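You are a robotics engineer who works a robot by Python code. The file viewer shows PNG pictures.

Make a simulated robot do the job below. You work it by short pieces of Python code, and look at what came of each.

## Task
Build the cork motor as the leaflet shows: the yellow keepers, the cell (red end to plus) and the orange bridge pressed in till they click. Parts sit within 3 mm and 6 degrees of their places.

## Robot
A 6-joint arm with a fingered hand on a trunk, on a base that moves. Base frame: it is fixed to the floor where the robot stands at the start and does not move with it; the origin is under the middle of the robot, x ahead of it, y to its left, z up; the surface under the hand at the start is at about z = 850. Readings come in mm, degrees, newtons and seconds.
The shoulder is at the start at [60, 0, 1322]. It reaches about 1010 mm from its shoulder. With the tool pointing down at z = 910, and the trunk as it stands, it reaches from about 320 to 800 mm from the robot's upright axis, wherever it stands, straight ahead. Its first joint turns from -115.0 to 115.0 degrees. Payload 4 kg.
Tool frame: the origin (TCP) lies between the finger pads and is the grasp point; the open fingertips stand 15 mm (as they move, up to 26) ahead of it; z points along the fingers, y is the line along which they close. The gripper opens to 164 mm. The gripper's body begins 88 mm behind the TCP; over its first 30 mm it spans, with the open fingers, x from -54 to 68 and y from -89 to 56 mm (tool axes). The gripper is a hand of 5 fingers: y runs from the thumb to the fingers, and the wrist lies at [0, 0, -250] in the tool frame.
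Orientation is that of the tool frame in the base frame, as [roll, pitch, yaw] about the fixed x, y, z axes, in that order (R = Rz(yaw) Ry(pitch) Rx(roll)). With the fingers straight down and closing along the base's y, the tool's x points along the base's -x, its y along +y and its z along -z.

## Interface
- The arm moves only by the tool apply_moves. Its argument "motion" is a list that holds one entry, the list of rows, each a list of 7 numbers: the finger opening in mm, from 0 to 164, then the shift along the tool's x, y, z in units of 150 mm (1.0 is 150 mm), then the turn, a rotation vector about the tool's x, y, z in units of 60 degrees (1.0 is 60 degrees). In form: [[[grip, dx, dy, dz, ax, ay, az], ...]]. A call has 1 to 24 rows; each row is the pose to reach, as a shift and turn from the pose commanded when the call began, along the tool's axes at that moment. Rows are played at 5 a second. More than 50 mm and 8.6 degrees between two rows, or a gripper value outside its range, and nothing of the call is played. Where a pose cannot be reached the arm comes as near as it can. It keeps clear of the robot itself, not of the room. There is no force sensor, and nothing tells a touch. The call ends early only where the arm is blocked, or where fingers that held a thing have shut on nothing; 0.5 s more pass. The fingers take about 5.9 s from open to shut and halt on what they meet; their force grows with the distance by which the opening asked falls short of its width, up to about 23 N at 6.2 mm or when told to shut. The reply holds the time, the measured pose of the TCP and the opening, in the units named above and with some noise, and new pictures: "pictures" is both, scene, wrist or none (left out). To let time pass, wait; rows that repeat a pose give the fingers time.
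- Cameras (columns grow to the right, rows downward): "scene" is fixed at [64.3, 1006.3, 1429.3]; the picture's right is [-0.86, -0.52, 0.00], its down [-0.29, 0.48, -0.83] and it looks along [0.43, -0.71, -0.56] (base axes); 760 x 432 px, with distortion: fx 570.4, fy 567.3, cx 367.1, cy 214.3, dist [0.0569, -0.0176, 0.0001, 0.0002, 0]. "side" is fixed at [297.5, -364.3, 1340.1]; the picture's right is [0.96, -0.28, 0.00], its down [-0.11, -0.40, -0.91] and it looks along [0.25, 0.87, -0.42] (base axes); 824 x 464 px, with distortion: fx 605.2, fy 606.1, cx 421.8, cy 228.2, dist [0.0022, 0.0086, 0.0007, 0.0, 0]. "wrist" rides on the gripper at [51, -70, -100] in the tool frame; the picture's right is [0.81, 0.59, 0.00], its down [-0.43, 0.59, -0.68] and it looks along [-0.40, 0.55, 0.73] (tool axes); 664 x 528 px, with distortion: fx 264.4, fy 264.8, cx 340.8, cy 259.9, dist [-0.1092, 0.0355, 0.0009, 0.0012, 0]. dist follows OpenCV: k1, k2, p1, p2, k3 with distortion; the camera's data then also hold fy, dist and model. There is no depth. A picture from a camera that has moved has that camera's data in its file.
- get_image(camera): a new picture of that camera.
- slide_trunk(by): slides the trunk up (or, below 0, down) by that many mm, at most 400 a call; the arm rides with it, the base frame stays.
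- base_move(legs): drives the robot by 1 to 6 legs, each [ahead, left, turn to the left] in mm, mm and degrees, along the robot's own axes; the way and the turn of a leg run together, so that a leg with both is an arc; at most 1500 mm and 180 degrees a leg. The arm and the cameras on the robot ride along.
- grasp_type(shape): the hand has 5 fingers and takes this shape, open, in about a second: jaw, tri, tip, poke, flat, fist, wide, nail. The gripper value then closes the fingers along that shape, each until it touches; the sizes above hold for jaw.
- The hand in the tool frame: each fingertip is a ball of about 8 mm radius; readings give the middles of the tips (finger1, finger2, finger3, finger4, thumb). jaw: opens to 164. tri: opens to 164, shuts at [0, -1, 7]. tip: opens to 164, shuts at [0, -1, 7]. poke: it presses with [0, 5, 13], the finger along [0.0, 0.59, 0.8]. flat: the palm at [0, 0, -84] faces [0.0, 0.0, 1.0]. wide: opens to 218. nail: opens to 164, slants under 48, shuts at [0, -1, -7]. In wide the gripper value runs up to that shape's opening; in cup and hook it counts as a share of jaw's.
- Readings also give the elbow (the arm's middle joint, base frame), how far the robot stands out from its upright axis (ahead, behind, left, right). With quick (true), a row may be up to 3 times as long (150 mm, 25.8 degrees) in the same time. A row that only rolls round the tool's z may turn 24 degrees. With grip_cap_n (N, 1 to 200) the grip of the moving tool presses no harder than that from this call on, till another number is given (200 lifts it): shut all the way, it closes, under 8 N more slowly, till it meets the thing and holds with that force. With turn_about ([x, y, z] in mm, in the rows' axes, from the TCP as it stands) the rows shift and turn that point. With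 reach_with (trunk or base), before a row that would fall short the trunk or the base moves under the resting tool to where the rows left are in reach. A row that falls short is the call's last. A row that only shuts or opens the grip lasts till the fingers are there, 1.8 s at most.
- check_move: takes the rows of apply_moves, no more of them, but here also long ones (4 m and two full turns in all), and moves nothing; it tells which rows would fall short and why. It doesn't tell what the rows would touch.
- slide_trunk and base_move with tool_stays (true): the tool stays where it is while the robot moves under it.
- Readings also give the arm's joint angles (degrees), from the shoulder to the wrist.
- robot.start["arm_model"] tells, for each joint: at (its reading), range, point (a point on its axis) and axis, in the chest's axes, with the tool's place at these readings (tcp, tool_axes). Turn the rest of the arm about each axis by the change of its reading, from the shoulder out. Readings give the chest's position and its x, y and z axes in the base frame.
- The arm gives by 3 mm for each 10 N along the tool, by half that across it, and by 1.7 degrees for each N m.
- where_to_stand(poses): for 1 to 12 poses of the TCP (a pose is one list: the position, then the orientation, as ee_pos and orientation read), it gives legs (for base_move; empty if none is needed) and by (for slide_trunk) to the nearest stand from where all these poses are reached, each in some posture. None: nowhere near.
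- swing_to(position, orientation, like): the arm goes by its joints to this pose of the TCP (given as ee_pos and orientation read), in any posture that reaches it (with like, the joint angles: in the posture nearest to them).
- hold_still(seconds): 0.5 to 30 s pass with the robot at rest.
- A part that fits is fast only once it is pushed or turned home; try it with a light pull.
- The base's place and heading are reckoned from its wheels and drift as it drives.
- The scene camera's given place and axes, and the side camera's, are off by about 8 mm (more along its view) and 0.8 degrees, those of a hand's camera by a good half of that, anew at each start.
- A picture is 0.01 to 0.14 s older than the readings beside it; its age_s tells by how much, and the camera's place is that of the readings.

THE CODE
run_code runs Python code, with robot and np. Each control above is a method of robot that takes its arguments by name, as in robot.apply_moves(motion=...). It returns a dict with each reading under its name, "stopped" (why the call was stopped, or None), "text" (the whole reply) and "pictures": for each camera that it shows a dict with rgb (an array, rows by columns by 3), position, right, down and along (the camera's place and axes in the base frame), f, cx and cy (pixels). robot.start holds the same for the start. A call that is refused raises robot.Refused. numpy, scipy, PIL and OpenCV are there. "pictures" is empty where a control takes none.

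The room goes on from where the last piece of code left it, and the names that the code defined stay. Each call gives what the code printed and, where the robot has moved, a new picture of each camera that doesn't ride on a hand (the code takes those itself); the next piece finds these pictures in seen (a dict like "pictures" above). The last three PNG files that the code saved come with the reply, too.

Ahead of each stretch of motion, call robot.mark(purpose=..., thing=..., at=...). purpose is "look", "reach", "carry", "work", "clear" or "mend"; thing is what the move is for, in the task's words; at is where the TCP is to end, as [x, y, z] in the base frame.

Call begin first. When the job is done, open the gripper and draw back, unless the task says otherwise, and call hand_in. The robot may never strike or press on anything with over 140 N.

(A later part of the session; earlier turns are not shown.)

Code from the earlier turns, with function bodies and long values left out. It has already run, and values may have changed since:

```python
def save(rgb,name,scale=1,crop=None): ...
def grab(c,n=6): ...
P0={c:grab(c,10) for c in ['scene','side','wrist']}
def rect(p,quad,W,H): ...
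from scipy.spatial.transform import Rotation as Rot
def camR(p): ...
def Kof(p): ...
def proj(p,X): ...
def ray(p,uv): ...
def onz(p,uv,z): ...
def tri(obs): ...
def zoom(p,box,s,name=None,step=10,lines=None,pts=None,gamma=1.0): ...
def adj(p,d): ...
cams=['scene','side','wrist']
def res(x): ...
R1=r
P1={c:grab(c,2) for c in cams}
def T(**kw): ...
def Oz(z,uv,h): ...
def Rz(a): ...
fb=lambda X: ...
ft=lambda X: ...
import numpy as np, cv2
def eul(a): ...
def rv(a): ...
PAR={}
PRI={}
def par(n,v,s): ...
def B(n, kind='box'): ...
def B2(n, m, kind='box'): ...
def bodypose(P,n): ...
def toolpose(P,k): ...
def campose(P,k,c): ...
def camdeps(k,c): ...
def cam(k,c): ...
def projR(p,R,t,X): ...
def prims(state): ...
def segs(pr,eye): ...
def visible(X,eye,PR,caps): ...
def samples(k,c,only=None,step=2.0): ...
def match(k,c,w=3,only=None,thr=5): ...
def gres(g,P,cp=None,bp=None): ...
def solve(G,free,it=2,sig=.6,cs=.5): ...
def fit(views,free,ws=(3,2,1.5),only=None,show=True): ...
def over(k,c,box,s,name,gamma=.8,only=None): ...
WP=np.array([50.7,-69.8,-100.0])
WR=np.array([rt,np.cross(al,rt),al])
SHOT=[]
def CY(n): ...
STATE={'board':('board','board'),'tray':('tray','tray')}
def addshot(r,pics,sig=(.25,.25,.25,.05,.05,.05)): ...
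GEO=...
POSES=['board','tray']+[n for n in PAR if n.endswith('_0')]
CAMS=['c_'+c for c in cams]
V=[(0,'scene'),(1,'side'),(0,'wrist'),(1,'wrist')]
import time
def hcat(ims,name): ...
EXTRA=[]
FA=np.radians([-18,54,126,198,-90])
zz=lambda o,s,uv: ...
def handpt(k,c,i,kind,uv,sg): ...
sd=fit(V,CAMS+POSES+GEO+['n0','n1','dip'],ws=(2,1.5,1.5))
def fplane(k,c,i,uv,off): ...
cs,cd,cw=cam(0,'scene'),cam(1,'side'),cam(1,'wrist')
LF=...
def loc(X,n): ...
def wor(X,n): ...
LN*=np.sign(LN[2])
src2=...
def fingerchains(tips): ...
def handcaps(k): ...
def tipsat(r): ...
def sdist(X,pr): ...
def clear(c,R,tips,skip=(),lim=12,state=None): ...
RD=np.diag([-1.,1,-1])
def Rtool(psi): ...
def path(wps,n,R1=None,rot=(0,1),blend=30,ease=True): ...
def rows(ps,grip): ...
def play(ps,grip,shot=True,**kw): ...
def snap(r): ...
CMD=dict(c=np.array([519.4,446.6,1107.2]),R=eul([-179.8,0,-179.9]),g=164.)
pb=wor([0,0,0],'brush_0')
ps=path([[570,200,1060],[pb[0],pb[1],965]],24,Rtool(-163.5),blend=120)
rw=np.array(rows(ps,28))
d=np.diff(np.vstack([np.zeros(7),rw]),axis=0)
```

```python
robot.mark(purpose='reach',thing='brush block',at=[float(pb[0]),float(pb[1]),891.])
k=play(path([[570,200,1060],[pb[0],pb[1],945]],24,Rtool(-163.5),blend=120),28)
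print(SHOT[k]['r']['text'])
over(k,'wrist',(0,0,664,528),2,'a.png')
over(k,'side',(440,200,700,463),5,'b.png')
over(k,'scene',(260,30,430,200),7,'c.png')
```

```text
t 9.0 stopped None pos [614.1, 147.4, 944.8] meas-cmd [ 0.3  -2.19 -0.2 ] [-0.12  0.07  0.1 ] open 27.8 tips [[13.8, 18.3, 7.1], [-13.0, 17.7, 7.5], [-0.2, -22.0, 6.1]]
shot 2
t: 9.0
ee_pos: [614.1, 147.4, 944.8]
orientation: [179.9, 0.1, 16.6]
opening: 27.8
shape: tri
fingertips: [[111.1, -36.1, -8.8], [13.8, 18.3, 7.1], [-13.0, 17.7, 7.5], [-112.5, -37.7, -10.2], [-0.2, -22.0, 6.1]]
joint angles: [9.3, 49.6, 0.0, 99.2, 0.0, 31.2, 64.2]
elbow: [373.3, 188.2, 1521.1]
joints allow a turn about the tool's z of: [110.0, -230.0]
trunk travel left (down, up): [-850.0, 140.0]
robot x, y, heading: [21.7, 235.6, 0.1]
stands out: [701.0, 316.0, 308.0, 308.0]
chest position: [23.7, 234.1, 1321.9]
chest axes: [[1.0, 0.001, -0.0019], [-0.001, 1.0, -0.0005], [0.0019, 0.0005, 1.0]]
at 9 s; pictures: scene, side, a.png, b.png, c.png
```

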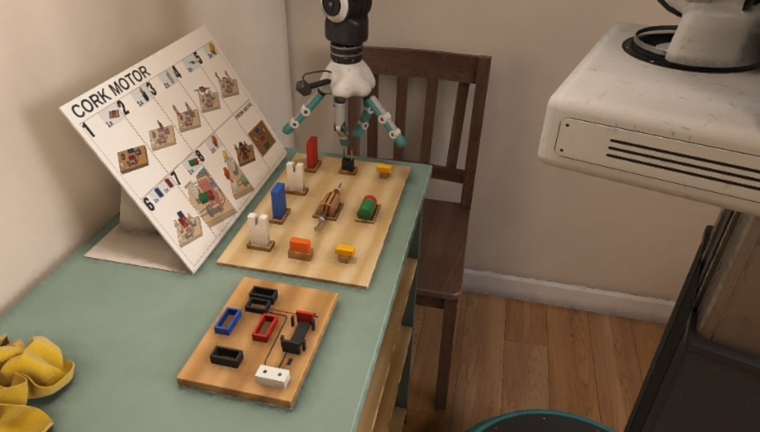

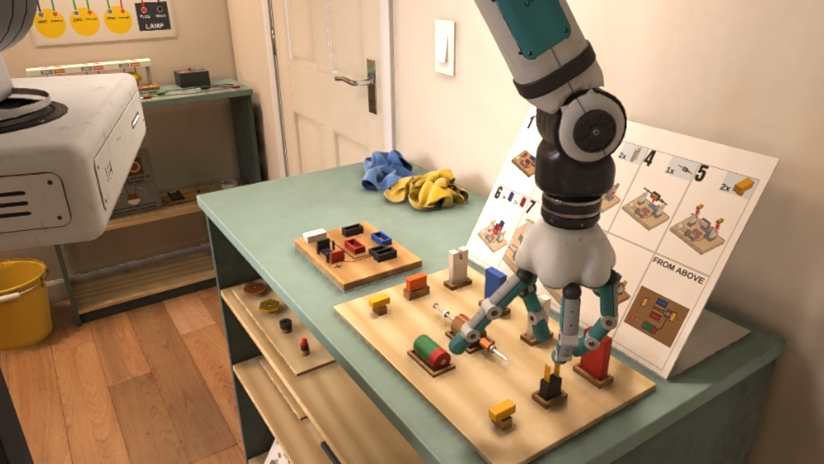

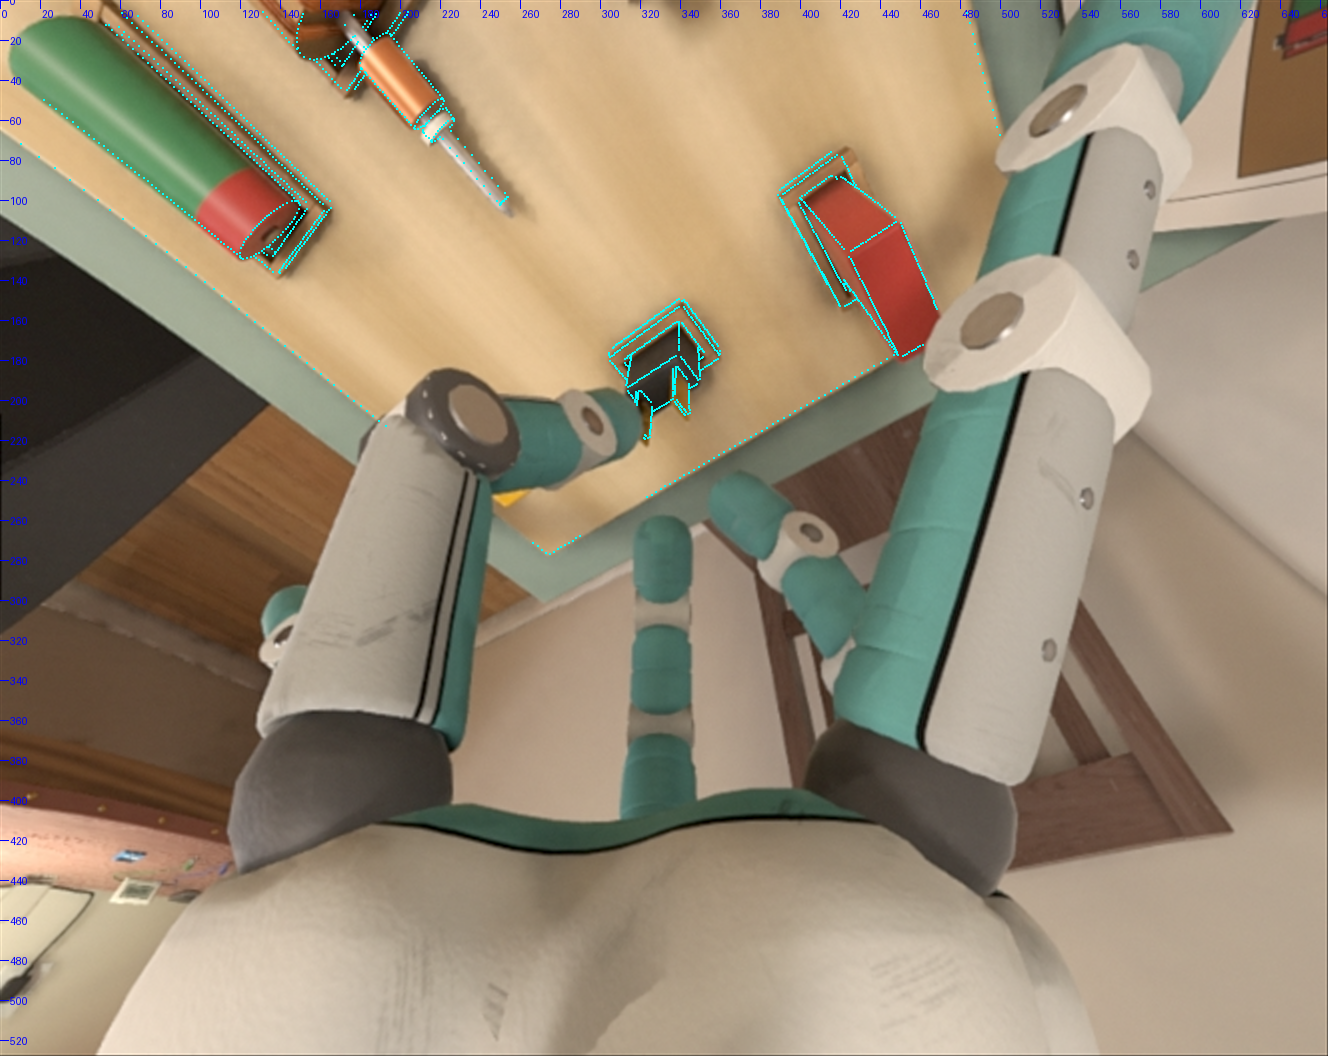

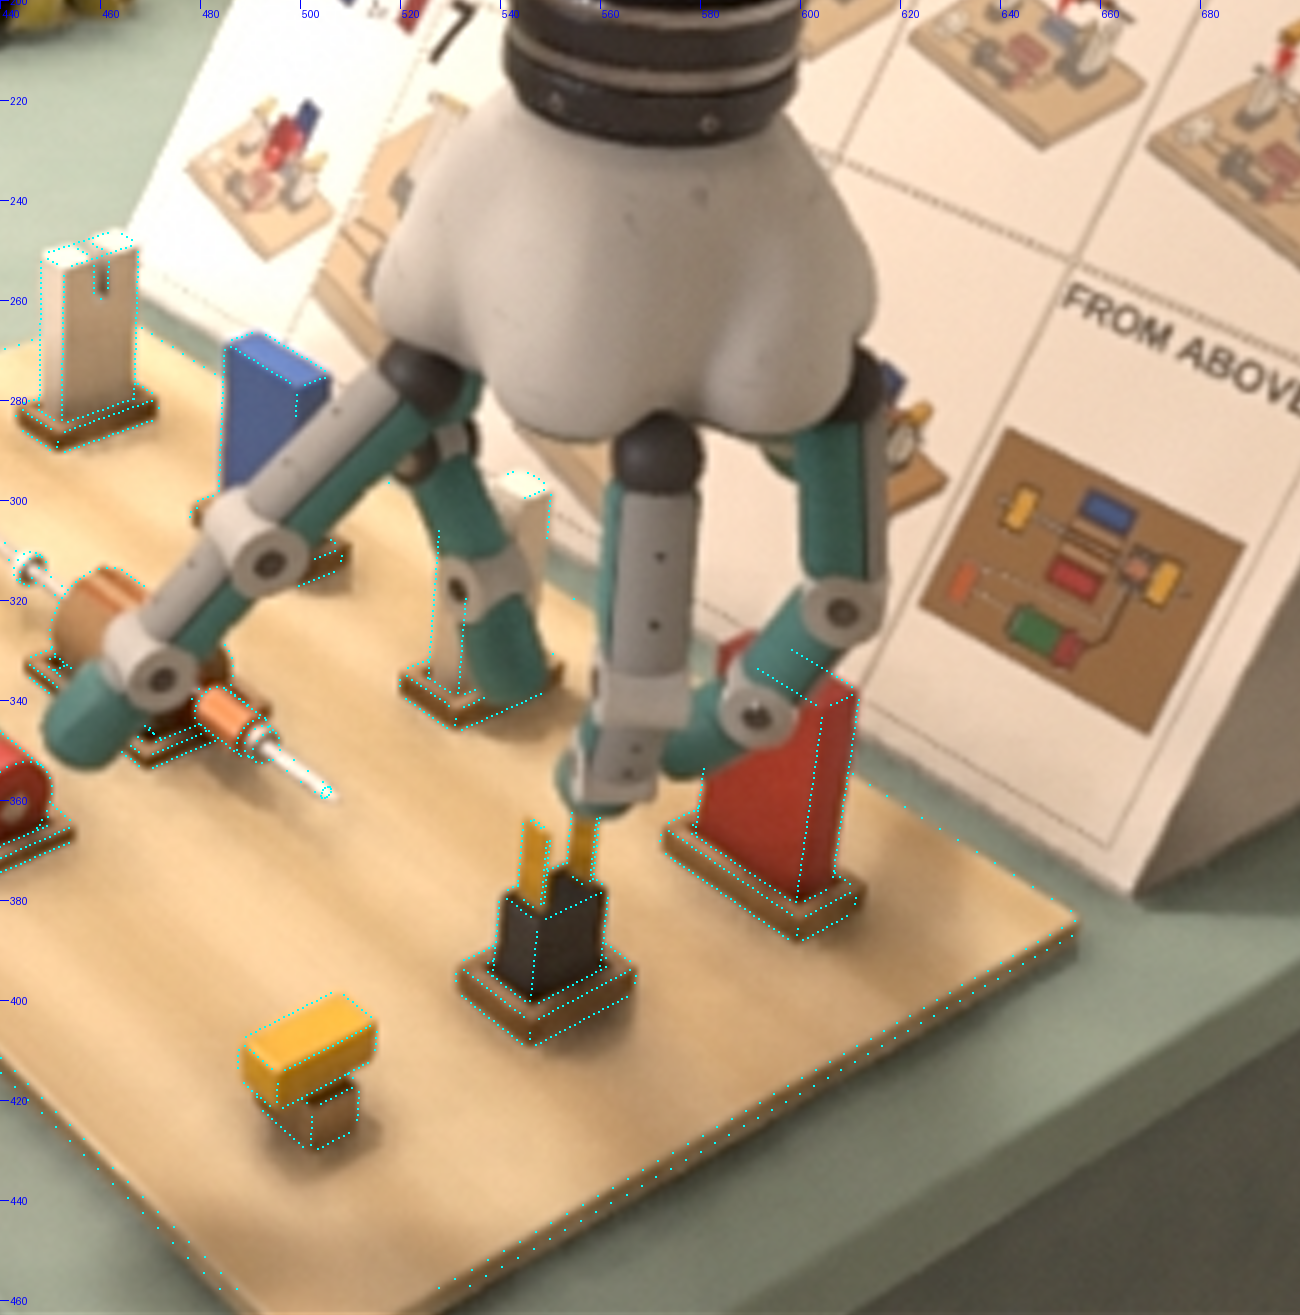

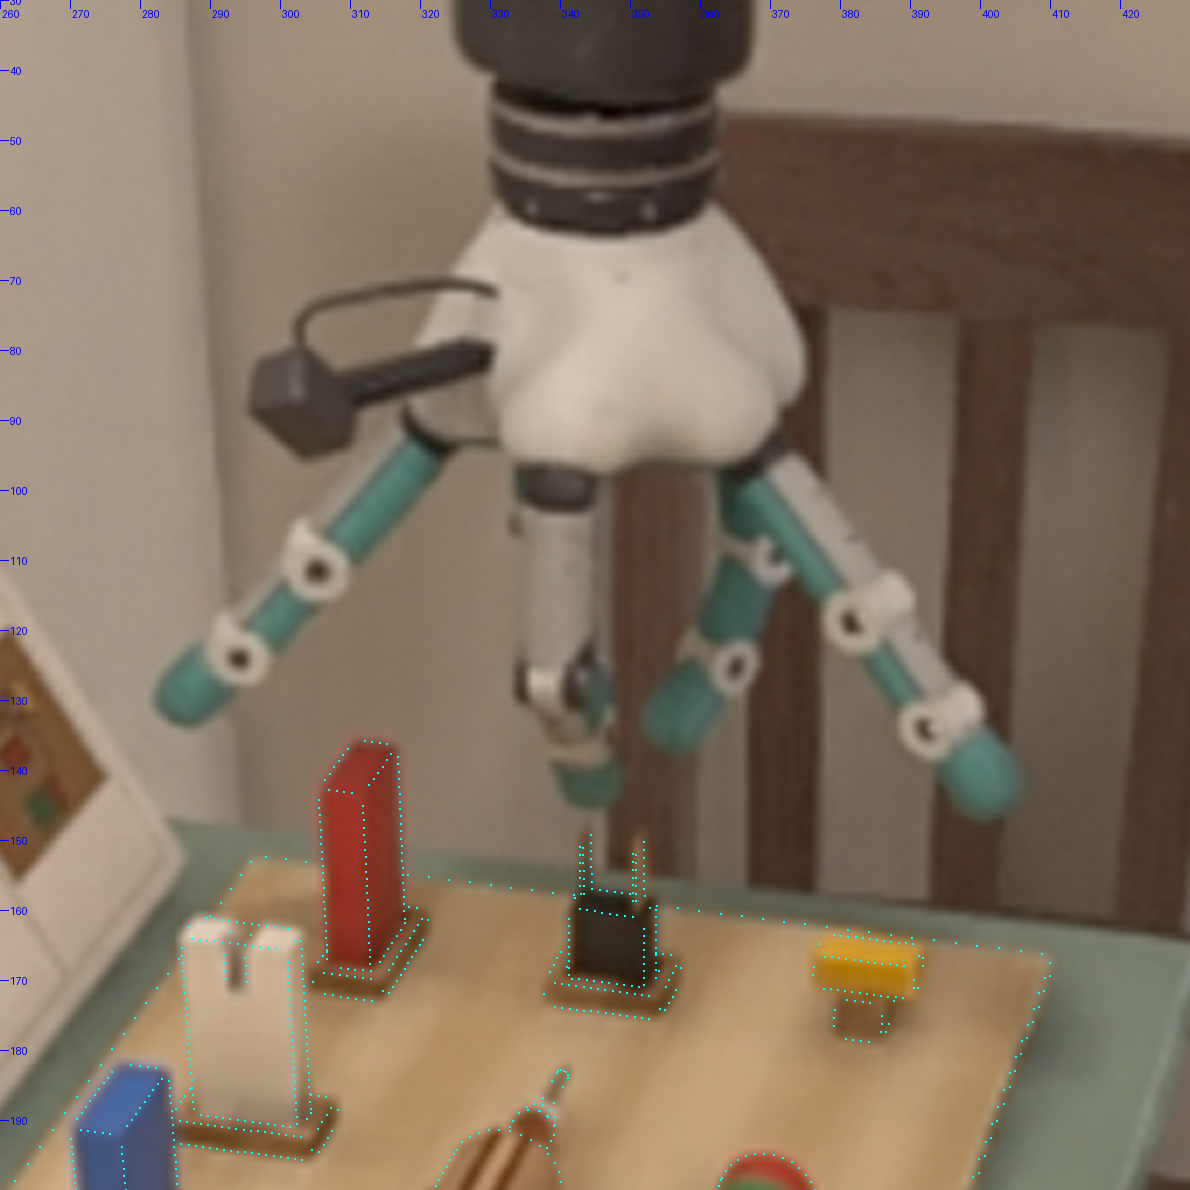

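```python
V=[(0,'scene'),(1,'side'),(0,'wrist'),(1,'wrist'),(2,'wrist')]
for i,uv in[(3,(87,728)),(1,(690,738)),(4,(512,664))]: handpt(2,'side',i,'tip',zz((440,200),5,uv),.8)
for i,uv in[(0,(188,692)),(3,(983,782)),(2,(677,720)),(4,(589,776))]: handpt(2,'scene',i,'tip',zz((260,30),7,uv),.8)
sd=fit(V,CAMS+POSES+GEO+['n0','n1','n2','dip'],ws=(3,2,1.5,1.5))
for n in CAMS+POSES+['n0','n1','n2','dip','tsz','bsz','bru','strip','mag','hbr','zb']: print(n,PAR[n],sd[n])
print(np.array([fn() for d,fn in EXTRA]).T)
print(fplane(2,'side',1,zz((440,200),5,(843,611)),9),fplane(2,'side',1,zz((440,200),5,(757,717)),8.4),fplane(2,'scene',2,zz((260,30),7,(737,667)),8.4),fplane(2,'wrist',1,(811/2,532/2),8.4),fplane(2,'wrist',4,(592/2,421/2),8.4),fplane(2,'wrist',4,(478/2,414/2),10.5))
over(2,'wrist',(280,130,400,280),9,'a.png',gamma=.6)
zoom(SHOT[2]['pics']['wrist'],(290,140,370,230),14,'b.png',gamma=.6)
```

```text
(0, 'scene', 1341, 0.17) (1, 'side', 1426, 0.21) (0, 'wrist', 964, 0.19) (1, 'wrist', 908, 0.2) (2, 'wrist', 714, 0.19) 
c_scene [-4.64 -2.75  0.99 -0.04  0.78 -0.31] [1.39 0.94 1.49 0.05 0.08 0.08]
c_side [ 3.86 -5.4   7.46  0.04  0.61  0.57] [1.35 0.84 1.12 0.05 0.1  0.05]
c_wrist [ 5.62  0.12 -6.02 -0.02  0.09 -0.34] [0.32 0.4  0.35 0.07 0.08 0.08]
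board [466.36 594.98 866.4    0.01   0.    16.8 ] [0.57 0.51 0.5  0.03 0.03 0.12]
tray [576.19 284.71 856.15  -0.03  -0.03  17.23] [0.24 0.23 0.46 0.03 0.03 0.1 ]
p1_0 [655.55 267.61 854.57   0.09  -0.15  17.66] [0.34 0.36 1.84 0.22 0.24 0.56]
p2_0 [601.86 439.07 854.26   0.08   0.01  18.17] [0.41 0.42 1.84 0.26 0.25 0.72]
red_0 [684.84 171.45 854.39  -0.01   0.02  17.04] [0.39 0.39 2.03 0.22 0.18 0.31]
blue_0 [628.76 353.31 853.82  -0.02  -0.06  17.18] [0.34 0.36 2.04 0.26 0.25 0.64]
brush_0 [613.36 149.71 855.84  -0.06  -0.03  16.1 ] [0.37 0.37 1.57 0.28 0.26 0.77]
rotor_0 [563.97 291.39 871.09  -0.07  -0.02  17.32] [0.23 0.24 0.46 0.16 0.29 0.14]
cell_0 [501.7  262.36 868.67   0.01   0.    17.22] [0.25 0.27 0.46 0.22 0.29 0.24]
bridge_0 [529.42 427.17 889.48  -0.05  -0.04  17.17] [0.37 0.34 0.48 0.3  0.29 1.03]
k1_0 [541.26 127.71 880.92  -0.06  -0.04  17.75] [0.43 0.39 0.55 0.3  0.3  1.11]
k2_0 [463.41 396.29 880.75  -0.04  -0.02  17.7 ] [0.37 0.36 0.5  0.3  0.3  1.29]
n0 [ 1.33 -0.25 -0.32  0.01  0.02 -0.02] [0.43 0.45 0.28 0.05 0.05 0.06]
n1 [-0.07 -0.02  0.26  0.01  0.01 -0.02] [0.24 0.24 0.21 0.04 0.04 0.04]
n2 [ 0.03  0.01 -0.2  -0.    0.03  0.02] [0.24 0.24 0.22 0.05 0.05 0.04]
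dip [21.11  8.59 -3.28] [0.45 0.33 0.26]
tsz [249.19 388.78   4.55] [0.4  0.56 0.1 ]
bsz [148.91 200.14  12.95] [0.32 0.42 0.31]
bru [22.8  12.96 30.27] [0.38 0.31 1.51]
strip [ 7.81  0.94  7.81 52.79] [0.15 0.24 0.35 1.51]
mag [13.45 32.38 65.59] [0.1  0.18 1.98]
hbr [  -4.67 -140.04] [0.14 0.24]
zb [34.28 24.58  8.12  3.85] [0.2  0.26 0.24 0.13]
[[-0.55  0.32  0.06 -0.57  0.98  0.18  0.16 -0.2   1.13 -0.58 -0.38 -0.6   0.42  0.68  0.03 -0.14  0.06  0.15 -0.13  0.01 -0.74 -2.06 -0.32 -0.1   0.04 -0.7
   0.4 ]
 [ 0.32  0.4  -2.12 -0.21 -0.32 -0.58  0.36 -0.6   1.21  0.49  1.49  0.21 -0.32 -0.42  0.31 -0.06  0.03 -0.36 -0.69  0.46  0.61 -1.34 -0.12  0.65  1.28 -0.15
  -1.1 ]]
[ 53.4  -37.94] [38.86 -6.86] [38.44 -6.82] [38.52 -6.86] [ 33.28 -11.53] [ 54.92 -39.31]
at 9 s; pictures: a.png, b.png
```

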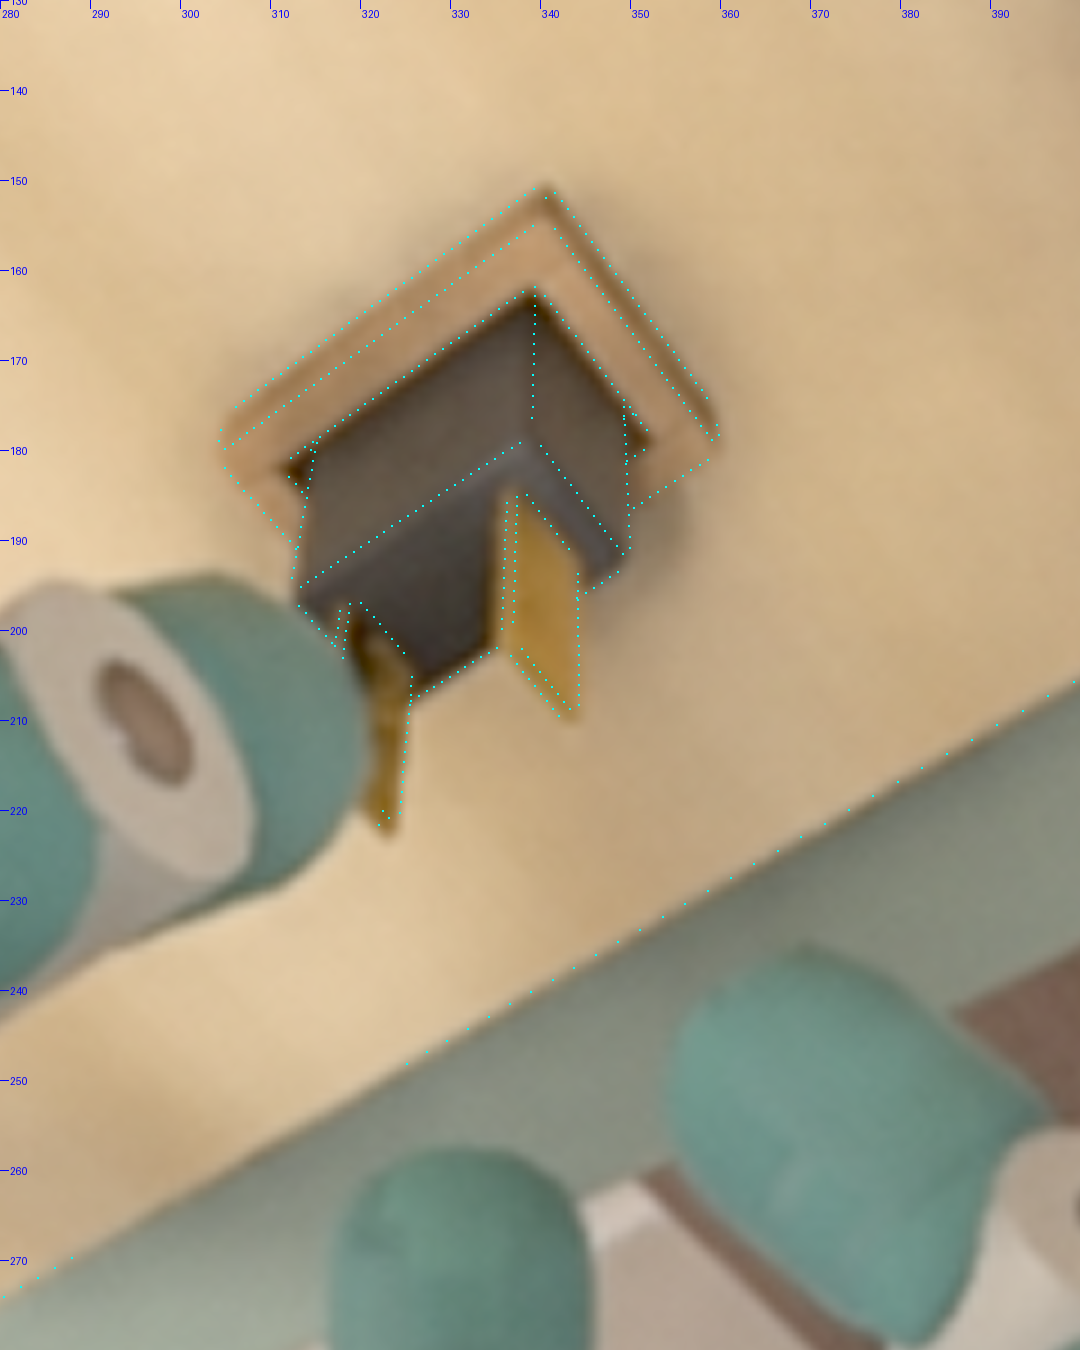

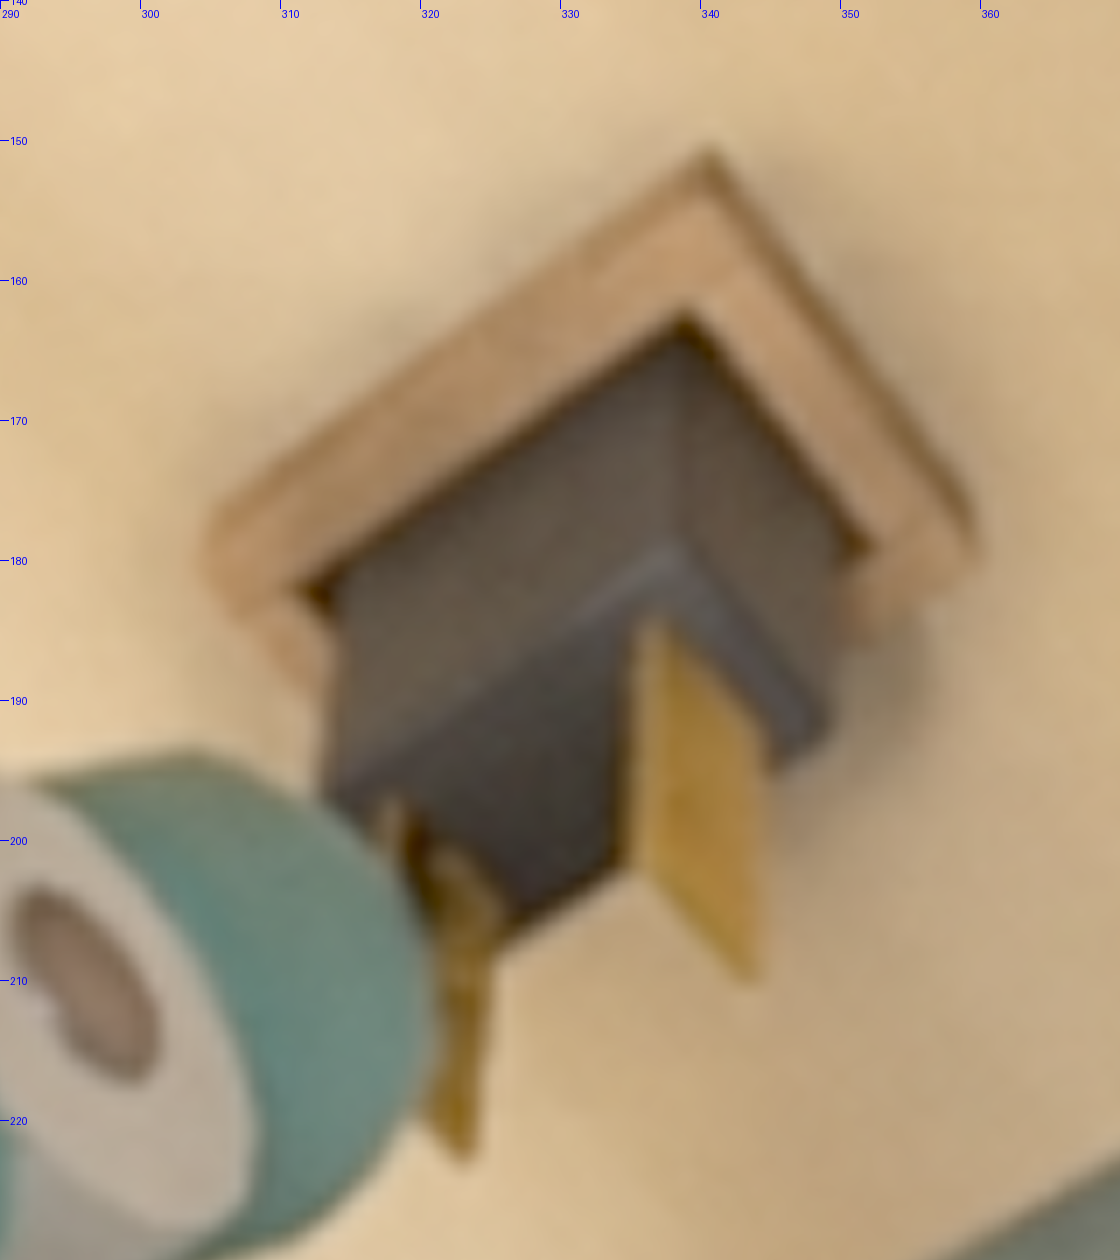

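```python
src3=r'''
from scipy.optimize import brentq
def fingerchains(tips):
    out=[]; Ls=np.array([50.5,34,21.7])
    for i,t in enumerate(np.array(tips,float)):
        e=np.array([np.cos(FA[i]),np.sin(FA[i]),0]); b=e*46+[0,0,-88]; d=t-b; L=min(np.linalg.norm(d),106.19); cpl=0 if i==4 else .7
        P=lambda q:np.cumsum(Ls*np.exp(-1j*q*np.array([0,1,1+cpl])))
        q=brentq(lambda q:abs(P(q)[-1])-L,0,2); p=P(q); p=p/p[-1]
        n=np.array([d[2]*e[0],d[2]*e[1],-(d@e)])
        out.append([b]+[b+d*z.real+n*z.imag for z in p])
    return out
def tipsat(r):
    T=[[r*np.cos(a),r*np.sin(a),7] for a in FA]; T[0]=[110.5,-36.3,-8.5];T[3]=[-111,-36.3,-9]; return np.array(T)
def offs(k):
    R,c=toolpose(PAR,k); return c-SHOT[k]['cmd']['c'],R@SHOT[k]['cmd']['R'].T
def snap(r):
    k=addshot(r,{c:grab(c,1) for c in cams}); SHOT[k]['cmd']=dict(CMD); print('shot',k); return k
def stay(n=1): return [(CMD['c'].copy(),CMD['R'].copy())]*n
def around(k,c,X,half,s,gamma=.7,ov=True,only=None):
    u=np.round(proj(cam(k,c),X)[0]); hx,hy=(half,half) if np.isscalar(half) else half; box=(u[0]-hx,u[1]-hy,u[0]+hx,u[1]+hy)
    return over(k,c,box,s,None,gamma,only) if ov else zoom(SHOT[k]['pics'][c],box,s,gamma=gamma)
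def views(k,X,hw=70,hf=35,only=None):
    hcat([around(k,'wrist',X,hw,800/hw/2,only=only),around(k,'wrist',X,hw,800/hw/2,ov=False)],'a.png')
    hcat([around(k,'scene',X,hf,800/hf/2,only=only),around(k,'side',X,hf,800/hf/2,only=only)],'b.png')
def mk(p,t,at): robot.mark(purpose=p,thing=t,at=[round(float(a),1) for a in at])
'''
open('lib3.py','w').write(src3); exec(src3)
SHOT[2]['cmd']=dict(CMD)
o,oR=offs(2); Rg=Rtool(-163.7)
tg=np.r_[PAR['brush_0'][:2],856+24.5+7]+Rg@[0,1.5,0]
print(tg,o,clear(tg,Rg,tipsat(22)))
```

```text
[613.78 148.27 887.5 ] [ 0.28 -1.23 -0.82] [((0, 'red', 0), 4.1), ((1, 'brush', 0), 4.7), ((2, 'brush', 0), 4.8), ((4, 'brush', 0), 5.8), ((1, 'brush', 2), 8.8), ((2, 'brush', 1), 8.9), ((2, 'tray', 5), 9.3), ((1, 'tray', 5), 9.4), ((4, 'tray', 5), 10.0), ((4, 'brush', 1), 10.7), ((4, 'brush', 2), 10.8)]
at 9 s; pictures: none, as the robot has not moved
```

```python
def wpose(p):
    R2=camR(p).T@WR; return R2,p['position']-R2@WP
print(wpose(SHOT[2]['pics']['wrist'])[1])
for i in range(3):
    time.sleep(.3); p=grab('wrist',1); R_,c_=wpose(p); print(c_,Rot.from_matrix(R_@CMD['R'].T).as_rotvec(degrees=True),p['age_s'])
print(wpose(P1['wrist'])[1],R1['ee_pos'])
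```

```text
[614.01 149.29 943.96]
[614.01 149.29 943.96] [0.04 0.04 0.12] 0.05
[614.01 149.29 943.96] [0.04 0.04 0.12] 0.05
[614.01 149.29 943.96] [0.04 0.04 0.12] 0.05
[ 519.41  446.39 1106.36] [519.5, 446.3, 1106.7]
at 9 s; pictures: none, as the robot has not moved
```

```python
def addshot(r,pics,sig=(.3,.3,.3,.06,.06,.06)):
    k=len(SHOT); R,c=wpose(pics['wrist'])
    SHOT.append(dict(R=R,c=c,pics=pics,tips=r['fingertips'],state=dict(STATE),r={a:b for a,b in r.items() if a!='pictures'})); par('n%d'%k,np.zeros(6),sig); return k
def snap(r):
    time.sleep(1.0)
    k=addshot(r,{c:grab(c,1) for c in cams}); SHOT[k]['cmd']=dict(CMD); o,oR=offs(k)
    print('shot',k,'rest',SHOT[k]['c'],'off',o,Rot.from_matrix(oR).as_rotvec(degrees=True)); return k
SHOT[2]['R'],SHOT[2]['c']=wpose(SHOT[2]['pics']['wrist'])
sd=fit(V,CAMS+POSES+GEO+['n0','n1','n2','dip'],ws=(3,2,1.5,1.5))
for n in CAMS+['board','tray','brush_0','n1','n2']: print(n,PAR[n],sd[n])
o,oR=offs(2)
tg=np.r_[PAR['brush_0'][:2],856+25+7]+Rg@[0,1.5,0]; print(tg,o)
mk('reach','brush block',tg)
r=play(path([tg-o],6,oR.T@Rg),28,shot=False)
k=play(stay(1),0,grip_cap_n=12)
views(k,tg-[0,0,10])
```

```text
(0, 'scene', 1341, 0.17) (1, 'side', 1424, 0.21) (0, 'wrist', 966, 0.18) (1, 'wrist', 928, 0.2) (2, 'wrist', 734, 0.17) 
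c_scene [-4.14 -2.88  0.71 -0.07  0.73 -0.32] [1.39 0.94 1.49 0.05 0.08 0.08]
c_side [ 4.22 -5.53  8.24  0.04  0.58  0.57] [1.35 0.84 1.12 0.05 0.1  0.05]
c_wrist [ 5.72  0.18 -5.8  -0.04  0.13 -0.37] [0.31 0.39 0.34 0.06 0.08 0.08]
board [466.2  595.41 866.37   0.01   0.    16.83] [0.57 0.51 0.5  0.03 0.03 0.12]
tray [576.21 285.35 855.93  -0.02  -0.03  17.27] [0.24 0.23 0.46 0.03 0.03 0.1 ]
brush_0 [613.37 150.22 856.71  -0.04  -0.05  16.64] [0.37 0.36 1.01 0.27 0.25 0.81]
n1 [-0.09  0.06  0.17  0.01  0.02 -0.02] [0.24 0.24 0.21 0.04 0.04 0.04]
n2 [ 0.06 -0.07 -0.05 -0.01  0.04  0.02] [0.24 0.24 0.22 0.05 0.05 0.04]
[613.79 148.78 888.  ] [ 0.26 -0.37 -1.09]
t 10.5 stopped None pos [612.6, 148.5, 889.7] meas-cmd [-0.93 -0.64  0.61] [-0.05  0.37 -0.06] open 27.8 tips [[13.8, 18.3, 7.1], [-13.0, 17.7, 7.5], [-0.2, -22.0, 6.1]]
t 12.0 stopped None pos [612.5, 148.7, 889.7] meas-cmd [-1.03 -0.44  0.61] [-0.05  0.37 -0.06] open 13.7 tips [[6.5, 11.0, 6.1], [-7.2, 10.4, 6.1], [-0.4, -14.2, 5.8]]
shot 3 rest [613.68 150.24 890.56] off [0.15 1.09 1.47] [ 0.07  0.27 -0.08]
at 12 s; pictures: scene, side, a.png, b.png
```

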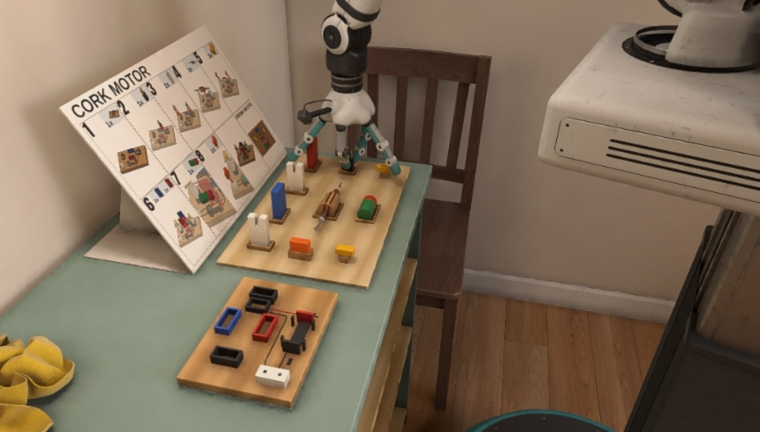

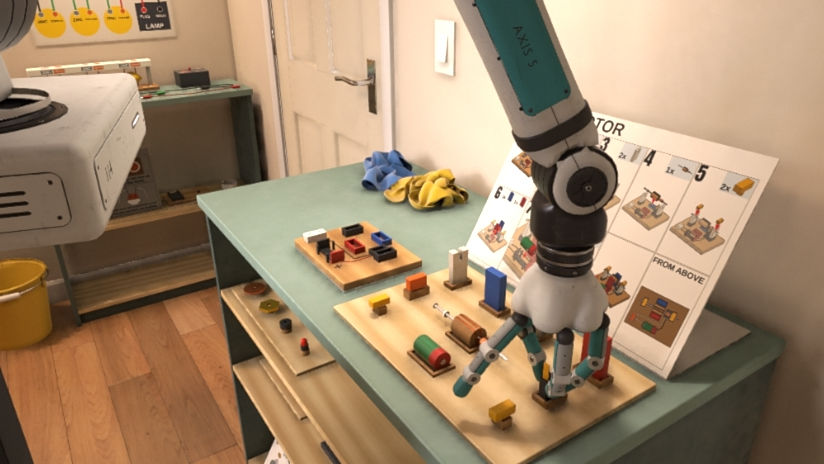

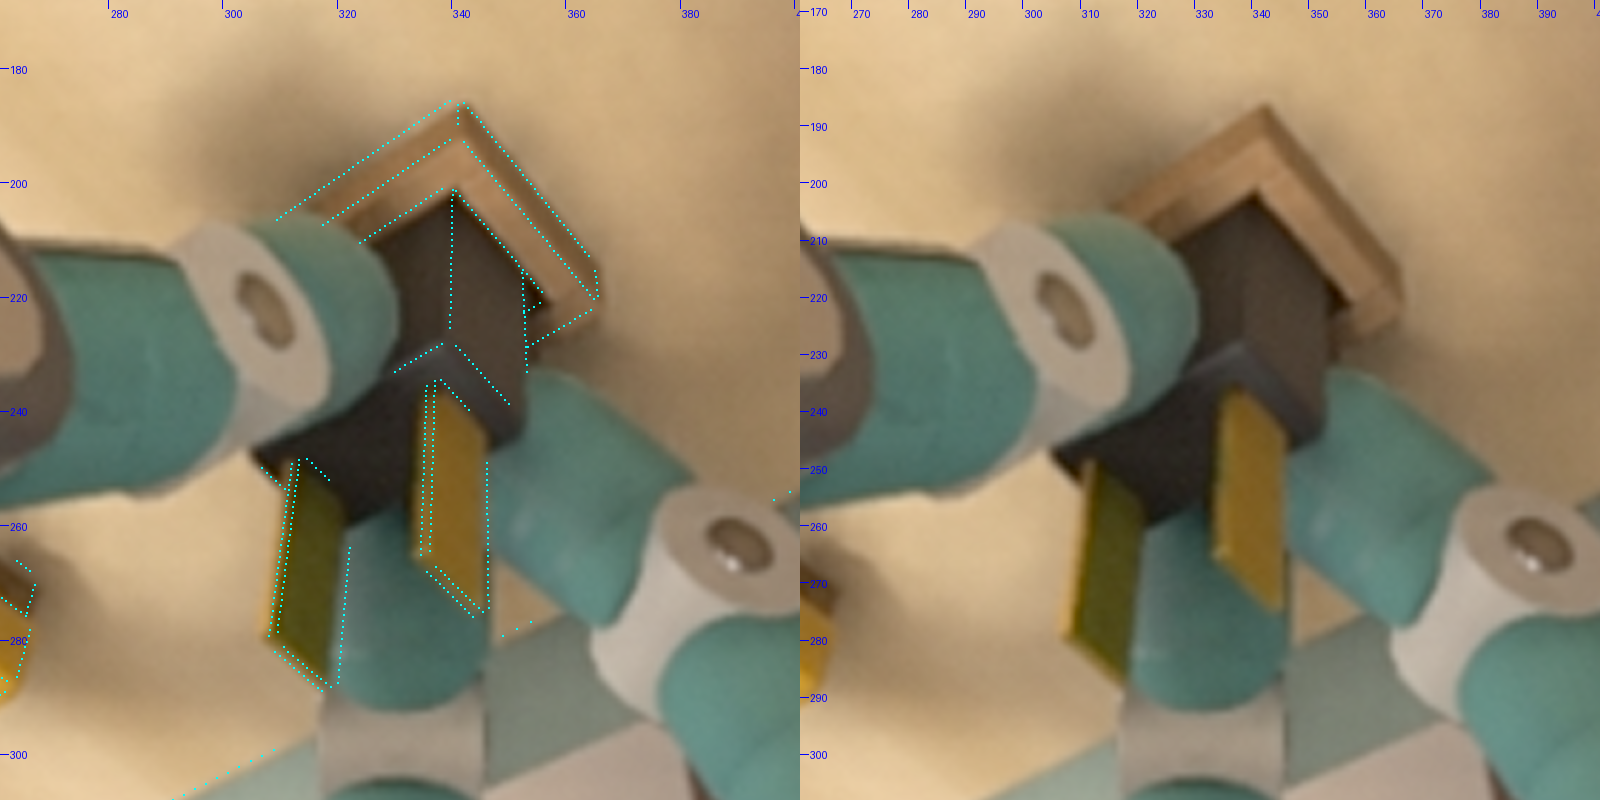

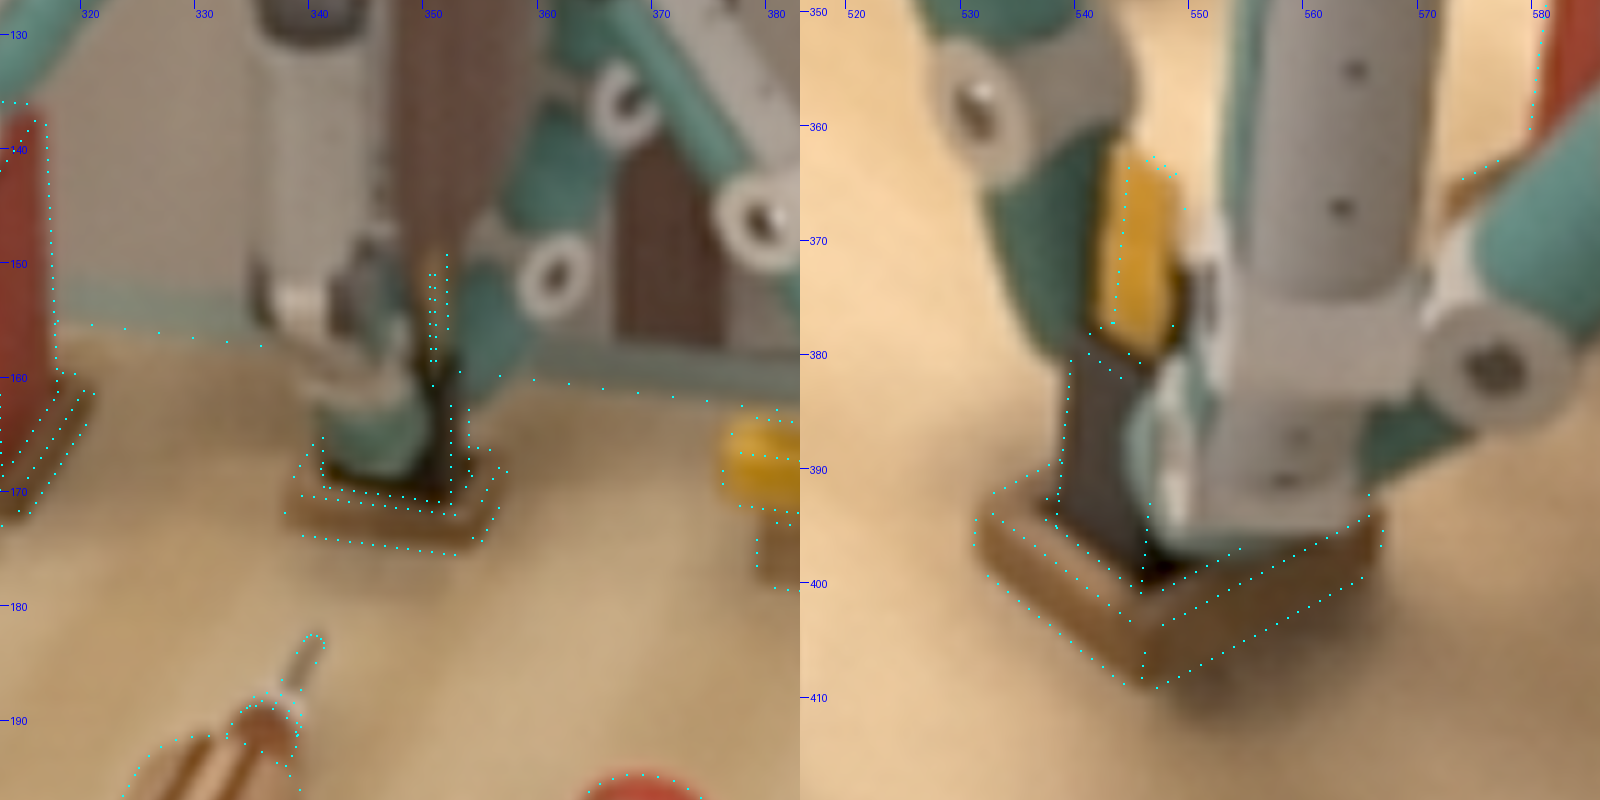

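```python
def newpose(obj,k,X=None,yaw=None,sig=(5,5,5,4,4,5),tilt=None):
    n='%s_%d'%(obj,k); old=PAR[STATE[obj][1]].copy()
    if X is not None: old[:3]=X
    if yaw is not None: old[5]=yaw
    if tilt is not None: old[3:5]=tilt
    par(n,old,sig); STATE[obj]=(STATE[obj][0],n); SHOT[k]['state'][obj]=STATE[obj]; return n
n=newpose('brush',3)
for j in(1,2,3): PRI['n%d'%j][1][:]=[1.5,1.5,1.5,.2,.2,.2]
V3=V+[(3,'wrist')]
sd=fit(V3,CAMS+POSES+GEO+['n0','n1','n2','n3','dip',n],ws=(3,2,1.5,1.5))
for m in CAMS+['board','tray','brush_0',n,'n0','n1','n2','n3','bru','strip']: print(m,PAR[m],sd[m])
for j in(0,1,2,3):
    R_,c_=toolpose(PAR,j); print(j,c_,'ee-fit',SHOT[j]['r']['ee_pos']-c_,Rot.from_matrix(eul(SHOT[j]['r']['orientation'])@R_.T).as_rotvec(degrees=True),SHOT[j]['r']['chest position'],SHOT[j]['r']['joint angles'])
over(3,'wrist',(0,0,664,400),2.4,'a.png')
```

```text
(0, 'scene', 1344, 0.17) (1, 'side', 1420, 0.22) (0, 'wrist', 957, 0.2) (1, 'wrist', 925, 0.2) (2, 'wrist', 752, 0.17) (3, 'wrist', 666, 0.2) 
c_scene [-3.55 -3.09 -1.63 -0.08  0.73 -0.37] [2.36 1.2  2.19 0.06 0.12 0.1 ]
c_side [ 4.76 -5.52  6.38  0.06  0.5   0.58] [1.85 0.96 1.7  0.06 0.13 0.07]
c_wrist [ 5.08  0.41 -6.21 -0.03  0.27 -0.35] [0.37 0.43 0.44 0.08 0.11 0.11]
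board [465.29 595.96 866.64   0.01   0.    16.86] [1.18 1.11 0.76 0.03 0.03 0.16]
tray [575.72 285.29 856.05  -0.01  -0.01  17.32] [0.83 0.83 0.73 0.03 0.03 0.14]
brush_0 [613.11 149.84 856.28  -0.08  -0.03  16.39] [0.88 0.87 1.08 0.27 0.25 0.8 ]
brush_3 [613.31 152.27 857.54  -0.11  -0.69  15.78] [1.08 1.98 1.76 1.99 0.74 1.19]
n0 [ 1.12 -0.47 -0.12  0.    0.01 -0.05] [0.88 0.94 0.44 0.06 0.06 0.11]
n1 [-0.58  0.41  0.86 -0.03  0.04 -0.07] [0.94 0.96 0.51 0.09 0.09 0.11]
n2 [ 0.1  -0.47 -0.05 -0.02  0.16  0.04] [0.85 0.87 0.54 0.11 0.1  0.1 ]
n3 [-0.59 -0.17 -0.83 -0.08  0.02  0.16] [0.85 0.87 0.6  0.1  0.1  0.1 ]
bru [23.82 12.24 30.04] [0.38 0.27 0.84]
strip [ 7.88  0.96  7.96 53.15] [0.14 0.2  0.27 1.09]
0 [ 499.37  212.61 1107.88] ee-fit [-0.97  0.29  0.12] [ 0.01 -0.08  0.06] [1.2, 3.0, 1322.3] [-25.8, 24.2, 0.0, 112.7, 0.0, 43.0, -64.3]
1 [ 518.88  446.75 1107.39] ee-fit [ 0.62 -0.45 -0.69] [ 0.02 -0.11  0.07] [23.7, 235.8, 1320.5] [-25.8, 24.3, 0.0, 112.7, 0.0, 43.1, -64.2]
2 [614.1  148.82 943.91] ee-fit [-0.   -1.42  0.89] [-0.15 -0.14 -0.06] [23.7, 234.1, 1321.9] [9.3, 49.6, 0.0, 99.2, 0.0, 31.2, 64.2]
3 [613.09 150.06 889.73] ee-fit [-0.59 -1.36 -0.03] [-0.03  0.08 -0.15] [23.8, 234.1, 1321.9] [9.2, 56.7, 0.0, 96.0, -0.1, 27.3, 64.9]
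at 12 s; pictures: a.png
```

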